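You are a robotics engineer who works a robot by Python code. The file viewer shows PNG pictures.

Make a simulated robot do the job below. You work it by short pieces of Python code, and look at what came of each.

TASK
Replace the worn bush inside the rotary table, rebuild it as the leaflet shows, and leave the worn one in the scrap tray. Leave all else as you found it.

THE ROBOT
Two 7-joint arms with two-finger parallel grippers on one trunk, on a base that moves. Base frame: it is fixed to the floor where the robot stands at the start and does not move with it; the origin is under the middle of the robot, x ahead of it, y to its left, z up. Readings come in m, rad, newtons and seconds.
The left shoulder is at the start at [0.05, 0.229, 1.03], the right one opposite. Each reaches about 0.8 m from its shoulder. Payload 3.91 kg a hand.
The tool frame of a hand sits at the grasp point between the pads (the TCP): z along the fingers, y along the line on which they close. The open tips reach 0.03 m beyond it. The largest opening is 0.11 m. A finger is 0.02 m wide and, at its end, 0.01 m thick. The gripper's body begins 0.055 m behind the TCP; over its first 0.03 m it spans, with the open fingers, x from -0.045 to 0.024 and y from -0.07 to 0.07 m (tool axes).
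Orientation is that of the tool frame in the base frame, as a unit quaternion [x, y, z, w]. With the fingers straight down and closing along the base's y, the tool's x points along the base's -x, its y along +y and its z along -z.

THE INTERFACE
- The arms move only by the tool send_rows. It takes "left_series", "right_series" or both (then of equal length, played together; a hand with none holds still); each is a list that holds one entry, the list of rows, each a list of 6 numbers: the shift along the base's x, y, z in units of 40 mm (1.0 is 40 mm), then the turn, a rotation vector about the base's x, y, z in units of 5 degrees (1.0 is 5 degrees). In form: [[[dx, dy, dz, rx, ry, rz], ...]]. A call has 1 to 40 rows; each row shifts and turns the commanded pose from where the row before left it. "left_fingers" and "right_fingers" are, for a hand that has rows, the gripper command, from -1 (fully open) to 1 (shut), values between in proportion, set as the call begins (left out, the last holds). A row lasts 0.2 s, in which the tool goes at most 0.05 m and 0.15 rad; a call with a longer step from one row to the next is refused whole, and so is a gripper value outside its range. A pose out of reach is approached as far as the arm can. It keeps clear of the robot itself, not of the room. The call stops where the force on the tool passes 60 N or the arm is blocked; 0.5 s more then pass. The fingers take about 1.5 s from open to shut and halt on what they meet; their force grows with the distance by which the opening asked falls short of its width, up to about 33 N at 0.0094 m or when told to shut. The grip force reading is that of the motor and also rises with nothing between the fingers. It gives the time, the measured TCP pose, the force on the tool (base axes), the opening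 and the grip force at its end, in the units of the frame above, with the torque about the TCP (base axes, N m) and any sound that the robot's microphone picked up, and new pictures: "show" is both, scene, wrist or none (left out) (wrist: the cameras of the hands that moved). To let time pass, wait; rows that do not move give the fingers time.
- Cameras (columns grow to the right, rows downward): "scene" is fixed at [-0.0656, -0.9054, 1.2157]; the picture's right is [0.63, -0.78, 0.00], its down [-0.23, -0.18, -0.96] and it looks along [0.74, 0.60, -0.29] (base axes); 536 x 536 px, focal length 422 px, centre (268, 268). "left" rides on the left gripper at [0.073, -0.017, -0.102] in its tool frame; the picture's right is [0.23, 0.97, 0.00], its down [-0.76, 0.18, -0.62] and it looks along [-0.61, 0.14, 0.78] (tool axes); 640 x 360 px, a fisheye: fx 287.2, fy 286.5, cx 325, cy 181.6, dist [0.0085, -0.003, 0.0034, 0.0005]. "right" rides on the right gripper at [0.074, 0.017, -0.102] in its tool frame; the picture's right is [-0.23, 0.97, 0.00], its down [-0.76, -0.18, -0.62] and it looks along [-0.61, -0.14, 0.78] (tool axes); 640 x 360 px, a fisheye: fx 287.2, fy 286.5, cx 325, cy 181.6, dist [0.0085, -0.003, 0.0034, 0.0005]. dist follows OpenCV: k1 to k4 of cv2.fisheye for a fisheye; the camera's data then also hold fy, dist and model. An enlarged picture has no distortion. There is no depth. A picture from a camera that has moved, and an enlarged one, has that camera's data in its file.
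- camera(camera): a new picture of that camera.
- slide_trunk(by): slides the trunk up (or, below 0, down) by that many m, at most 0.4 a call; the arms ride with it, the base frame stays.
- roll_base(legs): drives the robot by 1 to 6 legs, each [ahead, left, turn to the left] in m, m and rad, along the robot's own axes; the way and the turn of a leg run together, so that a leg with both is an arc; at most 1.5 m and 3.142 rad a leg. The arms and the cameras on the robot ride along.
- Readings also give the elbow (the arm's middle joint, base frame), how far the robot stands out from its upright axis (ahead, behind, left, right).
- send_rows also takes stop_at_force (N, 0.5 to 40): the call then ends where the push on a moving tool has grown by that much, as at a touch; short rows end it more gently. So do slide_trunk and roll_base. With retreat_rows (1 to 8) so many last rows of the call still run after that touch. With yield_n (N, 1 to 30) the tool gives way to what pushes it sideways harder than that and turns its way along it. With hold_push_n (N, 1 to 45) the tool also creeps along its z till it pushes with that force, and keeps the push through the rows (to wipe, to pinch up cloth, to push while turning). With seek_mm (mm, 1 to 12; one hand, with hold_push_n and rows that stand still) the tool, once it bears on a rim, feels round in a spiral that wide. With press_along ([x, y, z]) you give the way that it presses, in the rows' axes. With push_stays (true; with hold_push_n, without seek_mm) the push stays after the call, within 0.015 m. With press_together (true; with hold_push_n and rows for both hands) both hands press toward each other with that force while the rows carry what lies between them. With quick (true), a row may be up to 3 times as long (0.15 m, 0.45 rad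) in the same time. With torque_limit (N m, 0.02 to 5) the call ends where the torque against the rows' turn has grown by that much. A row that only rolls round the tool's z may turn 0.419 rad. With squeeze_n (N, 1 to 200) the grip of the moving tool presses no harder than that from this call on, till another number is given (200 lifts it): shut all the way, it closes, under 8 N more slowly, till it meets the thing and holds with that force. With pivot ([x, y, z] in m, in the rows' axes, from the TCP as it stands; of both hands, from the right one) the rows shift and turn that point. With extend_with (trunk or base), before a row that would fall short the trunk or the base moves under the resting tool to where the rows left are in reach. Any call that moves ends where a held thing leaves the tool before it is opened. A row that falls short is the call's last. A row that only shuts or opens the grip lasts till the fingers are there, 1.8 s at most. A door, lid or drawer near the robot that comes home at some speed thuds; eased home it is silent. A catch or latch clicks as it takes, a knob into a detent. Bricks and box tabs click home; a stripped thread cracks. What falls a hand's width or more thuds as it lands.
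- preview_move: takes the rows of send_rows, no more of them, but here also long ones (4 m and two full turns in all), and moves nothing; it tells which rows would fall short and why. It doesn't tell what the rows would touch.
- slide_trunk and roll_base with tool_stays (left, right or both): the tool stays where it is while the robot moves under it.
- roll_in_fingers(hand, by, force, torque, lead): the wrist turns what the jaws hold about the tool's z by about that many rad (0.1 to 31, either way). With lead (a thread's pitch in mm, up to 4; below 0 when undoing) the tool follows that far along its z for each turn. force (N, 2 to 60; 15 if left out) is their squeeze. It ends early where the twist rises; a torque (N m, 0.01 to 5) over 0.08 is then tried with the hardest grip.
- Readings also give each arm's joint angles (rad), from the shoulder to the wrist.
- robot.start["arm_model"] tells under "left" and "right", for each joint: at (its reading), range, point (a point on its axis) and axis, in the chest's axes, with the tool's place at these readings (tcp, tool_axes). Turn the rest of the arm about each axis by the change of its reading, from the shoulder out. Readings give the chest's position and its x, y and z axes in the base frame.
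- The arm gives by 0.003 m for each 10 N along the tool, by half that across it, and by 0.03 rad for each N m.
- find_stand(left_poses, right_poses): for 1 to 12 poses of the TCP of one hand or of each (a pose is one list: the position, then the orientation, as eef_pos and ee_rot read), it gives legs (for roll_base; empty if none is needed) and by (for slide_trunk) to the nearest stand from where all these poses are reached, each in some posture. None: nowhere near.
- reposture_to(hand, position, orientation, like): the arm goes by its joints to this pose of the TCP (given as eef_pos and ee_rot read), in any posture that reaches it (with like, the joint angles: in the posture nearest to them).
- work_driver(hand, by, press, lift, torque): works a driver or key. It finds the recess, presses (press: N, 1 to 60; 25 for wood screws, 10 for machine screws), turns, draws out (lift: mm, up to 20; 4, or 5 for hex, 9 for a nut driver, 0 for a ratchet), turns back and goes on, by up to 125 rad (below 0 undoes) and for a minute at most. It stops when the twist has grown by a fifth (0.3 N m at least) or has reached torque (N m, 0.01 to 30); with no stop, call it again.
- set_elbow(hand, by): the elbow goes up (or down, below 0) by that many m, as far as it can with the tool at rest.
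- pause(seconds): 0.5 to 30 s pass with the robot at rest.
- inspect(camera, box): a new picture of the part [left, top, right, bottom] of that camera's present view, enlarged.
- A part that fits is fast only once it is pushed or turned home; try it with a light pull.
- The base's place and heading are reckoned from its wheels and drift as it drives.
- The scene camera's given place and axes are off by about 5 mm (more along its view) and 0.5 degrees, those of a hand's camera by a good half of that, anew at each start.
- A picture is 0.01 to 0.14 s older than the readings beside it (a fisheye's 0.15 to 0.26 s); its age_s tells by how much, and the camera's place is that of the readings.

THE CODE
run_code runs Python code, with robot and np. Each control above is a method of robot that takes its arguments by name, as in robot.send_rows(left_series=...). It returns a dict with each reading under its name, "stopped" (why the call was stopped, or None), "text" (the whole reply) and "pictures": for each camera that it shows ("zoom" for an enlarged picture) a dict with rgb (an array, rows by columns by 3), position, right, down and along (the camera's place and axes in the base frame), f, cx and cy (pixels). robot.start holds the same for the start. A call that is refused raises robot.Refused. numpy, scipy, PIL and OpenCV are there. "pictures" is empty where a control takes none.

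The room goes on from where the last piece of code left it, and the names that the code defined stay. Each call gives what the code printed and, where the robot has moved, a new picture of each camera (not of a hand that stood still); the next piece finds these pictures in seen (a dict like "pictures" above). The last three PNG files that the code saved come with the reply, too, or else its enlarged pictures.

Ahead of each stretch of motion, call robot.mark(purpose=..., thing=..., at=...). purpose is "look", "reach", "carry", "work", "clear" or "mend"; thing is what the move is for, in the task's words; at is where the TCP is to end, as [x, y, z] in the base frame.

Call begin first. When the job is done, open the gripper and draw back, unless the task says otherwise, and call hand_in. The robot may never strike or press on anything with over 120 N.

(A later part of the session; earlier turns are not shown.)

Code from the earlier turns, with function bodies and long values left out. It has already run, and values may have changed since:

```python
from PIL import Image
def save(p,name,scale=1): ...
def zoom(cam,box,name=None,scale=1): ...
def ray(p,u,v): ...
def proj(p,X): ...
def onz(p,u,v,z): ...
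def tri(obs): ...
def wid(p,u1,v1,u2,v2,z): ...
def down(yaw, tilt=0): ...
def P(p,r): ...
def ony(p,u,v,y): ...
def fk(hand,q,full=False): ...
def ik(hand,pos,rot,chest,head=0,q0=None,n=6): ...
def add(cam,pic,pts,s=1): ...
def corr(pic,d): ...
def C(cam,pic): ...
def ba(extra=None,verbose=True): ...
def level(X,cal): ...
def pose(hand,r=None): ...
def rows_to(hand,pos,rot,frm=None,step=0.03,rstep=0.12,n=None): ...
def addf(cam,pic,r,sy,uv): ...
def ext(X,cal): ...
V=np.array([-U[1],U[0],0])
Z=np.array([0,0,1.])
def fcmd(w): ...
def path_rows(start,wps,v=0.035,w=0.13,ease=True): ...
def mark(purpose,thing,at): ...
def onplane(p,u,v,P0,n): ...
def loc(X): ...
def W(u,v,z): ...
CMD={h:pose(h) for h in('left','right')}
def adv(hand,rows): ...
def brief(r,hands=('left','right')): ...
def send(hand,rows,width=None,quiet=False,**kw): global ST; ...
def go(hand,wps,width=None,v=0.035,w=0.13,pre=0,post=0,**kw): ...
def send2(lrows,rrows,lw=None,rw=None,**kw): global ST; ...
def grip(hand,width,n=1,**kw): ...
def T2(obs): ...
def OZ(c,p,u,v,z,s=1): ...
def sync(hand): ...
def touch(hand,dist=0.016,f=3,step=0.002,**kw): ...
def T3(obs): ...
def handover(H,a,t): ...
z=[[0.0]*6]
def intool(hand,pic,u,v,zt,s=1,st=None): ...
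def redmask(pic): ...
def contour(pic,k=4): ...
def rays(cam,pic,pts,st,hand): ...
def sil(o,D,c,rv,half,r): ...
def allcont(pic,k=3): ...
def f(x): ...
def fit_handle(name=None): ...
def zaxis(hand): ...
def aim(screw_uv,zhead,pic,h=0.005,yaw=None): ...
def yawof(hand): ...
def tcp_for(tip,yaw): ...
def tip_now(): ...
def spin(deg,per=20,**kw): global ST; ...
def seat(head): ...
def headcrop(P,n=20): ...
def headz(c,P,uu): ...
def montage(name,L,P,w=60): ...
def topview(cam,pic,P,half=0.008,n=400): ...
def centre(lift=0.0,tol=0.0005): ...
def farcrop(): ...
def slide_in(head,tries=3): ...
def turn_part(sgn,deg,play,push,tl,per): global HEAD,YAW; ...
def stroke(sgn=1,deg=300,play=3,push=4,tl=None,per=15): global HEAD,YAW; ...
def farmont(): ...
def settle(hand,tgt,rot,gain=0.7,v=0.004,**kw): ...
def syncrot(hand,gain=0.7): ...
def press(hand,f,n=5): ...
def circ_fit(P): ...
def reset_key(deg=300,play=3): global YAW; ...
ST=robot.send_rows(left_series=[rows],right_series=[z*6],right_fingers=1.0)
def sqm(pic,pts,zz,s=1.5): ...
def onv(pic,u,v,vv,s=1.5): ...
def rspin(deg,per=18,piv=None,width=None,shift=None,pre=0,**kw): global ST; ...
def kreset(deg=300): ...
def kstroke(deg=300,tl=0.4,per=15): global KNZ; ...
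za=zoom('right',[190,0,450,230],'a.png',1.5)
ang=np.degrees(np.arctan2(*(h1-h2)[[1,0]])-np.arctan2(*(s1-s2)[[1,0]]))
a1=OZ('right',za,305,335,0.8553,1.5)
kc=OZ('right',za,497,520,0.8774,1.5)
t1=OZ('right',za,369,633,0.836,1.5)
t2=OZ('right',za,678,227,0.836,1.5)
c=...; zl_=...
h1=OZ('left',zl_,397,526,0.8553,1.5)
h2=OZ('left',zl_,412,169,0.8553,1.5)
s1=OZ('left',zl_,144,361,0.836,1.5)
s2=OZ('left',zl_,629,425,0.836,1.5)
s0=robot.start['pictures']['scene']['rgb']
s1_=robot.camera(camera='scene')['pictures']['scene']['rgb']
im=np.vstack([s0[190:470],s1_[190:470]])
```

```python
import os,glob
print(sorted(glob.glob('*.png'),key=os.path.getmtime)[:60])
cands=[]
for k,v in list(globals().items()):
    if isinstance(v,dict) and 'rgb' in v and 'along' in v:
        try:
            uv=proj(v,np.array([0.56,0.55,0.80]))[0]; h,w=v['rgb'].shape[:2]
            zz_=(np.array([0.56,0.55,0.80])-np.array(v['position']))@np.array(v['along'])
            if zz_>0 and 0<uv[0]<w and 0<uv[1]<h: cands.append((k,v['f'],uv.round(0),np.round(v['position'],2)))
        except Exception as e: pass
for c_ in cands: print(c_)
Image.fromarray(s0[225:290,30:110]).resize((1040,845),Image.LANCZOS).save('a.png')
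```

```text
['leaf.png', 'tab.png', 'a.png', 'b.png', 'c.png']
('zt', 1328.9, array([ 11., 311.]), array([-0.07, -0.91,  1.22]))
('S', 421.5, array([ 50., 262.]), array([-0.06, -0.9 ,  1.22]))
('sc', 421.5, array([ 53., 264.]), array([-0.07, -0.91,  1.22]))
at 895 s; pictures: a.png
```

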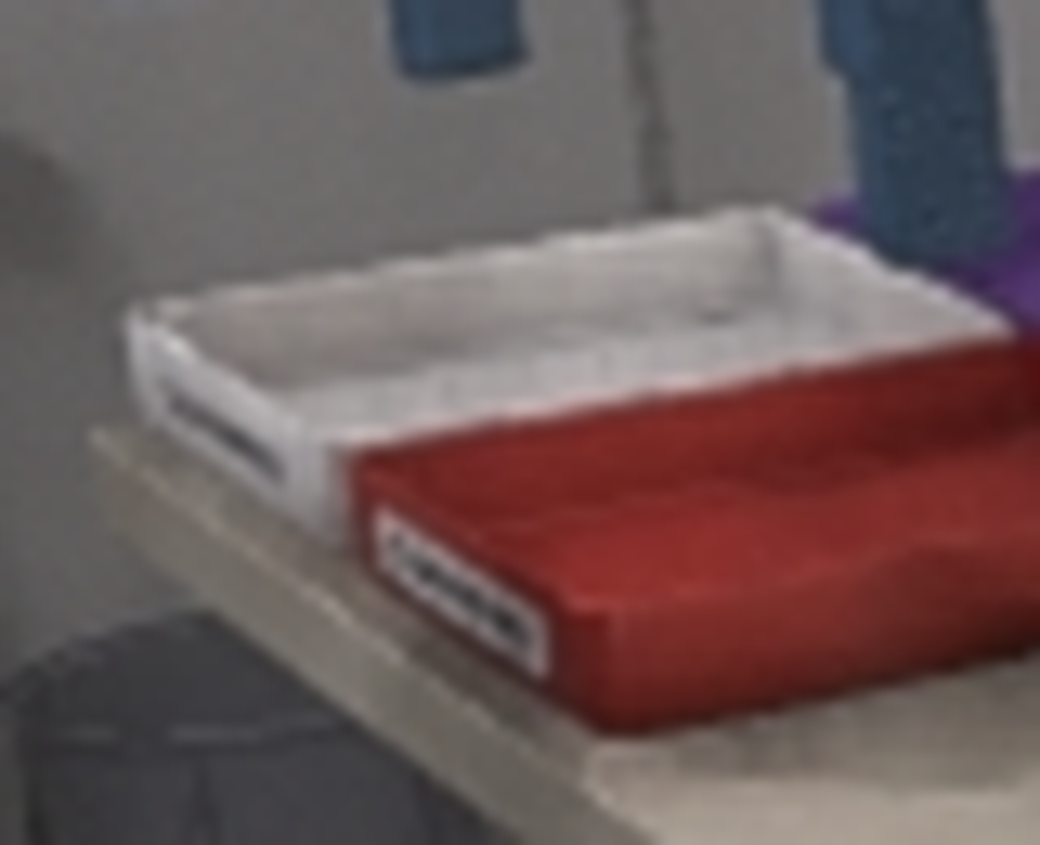

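View /tmp/tab.png

```text
The path /tmp/tab.png does not exist. Please provide a valid path.
```

```python
print(os.getcwd())
Image.open('tab.png').save('a.png')
for cam in ['left','right']:
    p=robot.camera(camera=cam)['pictures'][cam]
    print(cam,'white label',proj(p,np.array([0.575,0.60,0.80])).round(0),'red tray',proj(p,np.array([0.67,-0.79,0.80])).round(0))
for cam in ['left','right']:
    p=robot.start['pictures'][cam]; print('start',cam,np.round(p['position'],2),proj(p,np.array([0.575,0.60,0.80])).round(0),proj(p,np.array([0.62,-0.79,0.80])).round(0))
zz_=zoom('scene',[435,350,535,440],'b.png',2)
```

```text
/workdir/runs/start0
left white label [[128. 521.]] red tray [[535.  -6.]]
right white label [[242. 346.]] red tray [[ 563. -223.]]
start left [0.32 0.11 1.14] [[527. 215.]] [[-38. 125.]]
start right [ 0.28 -0.21  1.15] [[669. 126.]] [[122. 241.]]
at 895 s; pictures: a.png, b.png
```

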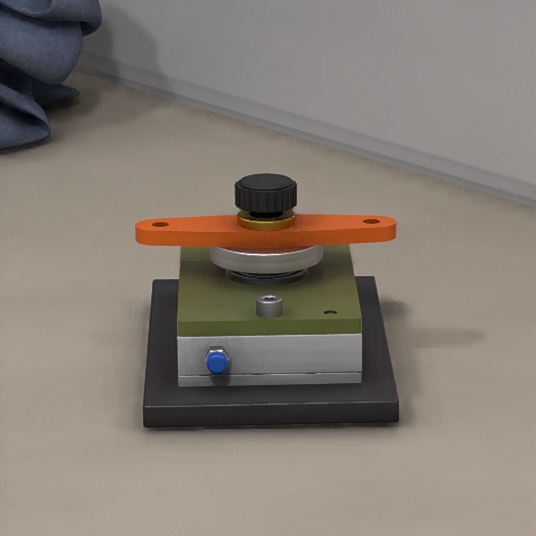

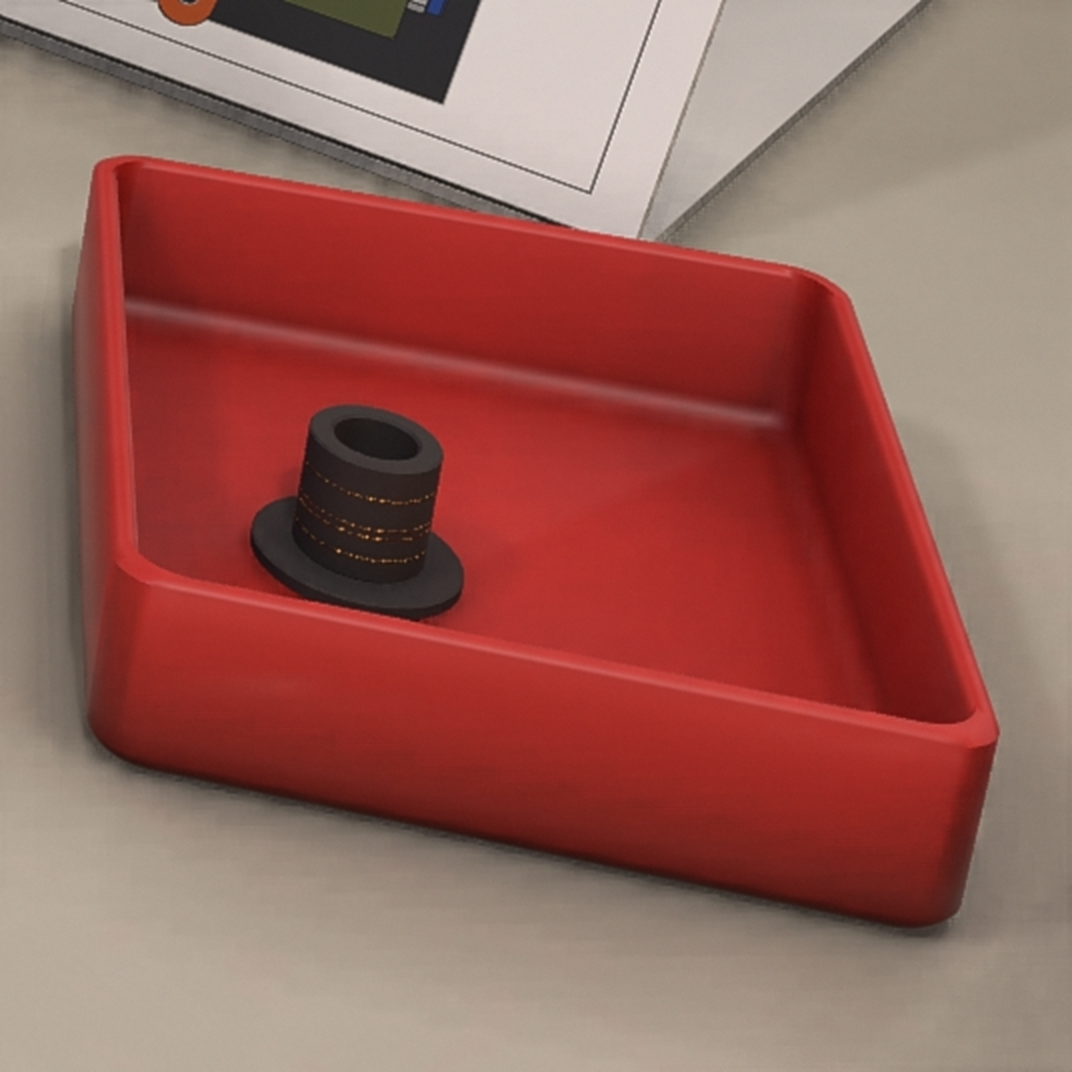

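```python
p=robot.start['pictures']['left']['rgb']
Image.fromarray(p[120:300,440:620]).resize((1080,1080),Image.LANCZOS).save('a.png')
```

```text
at 895 s; pictures: a.png
```

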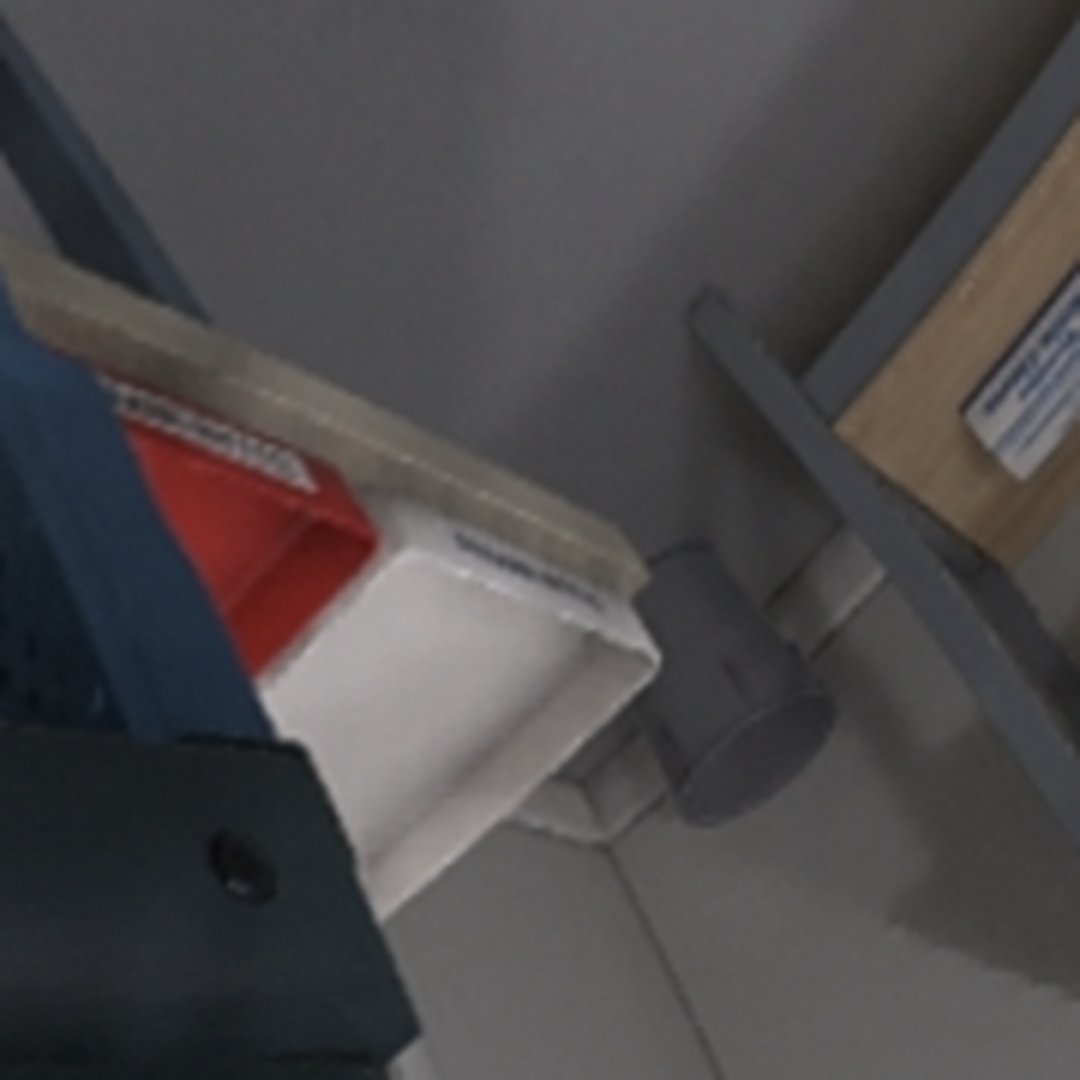

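Request:
hand_in()

```text
Handed in.
```

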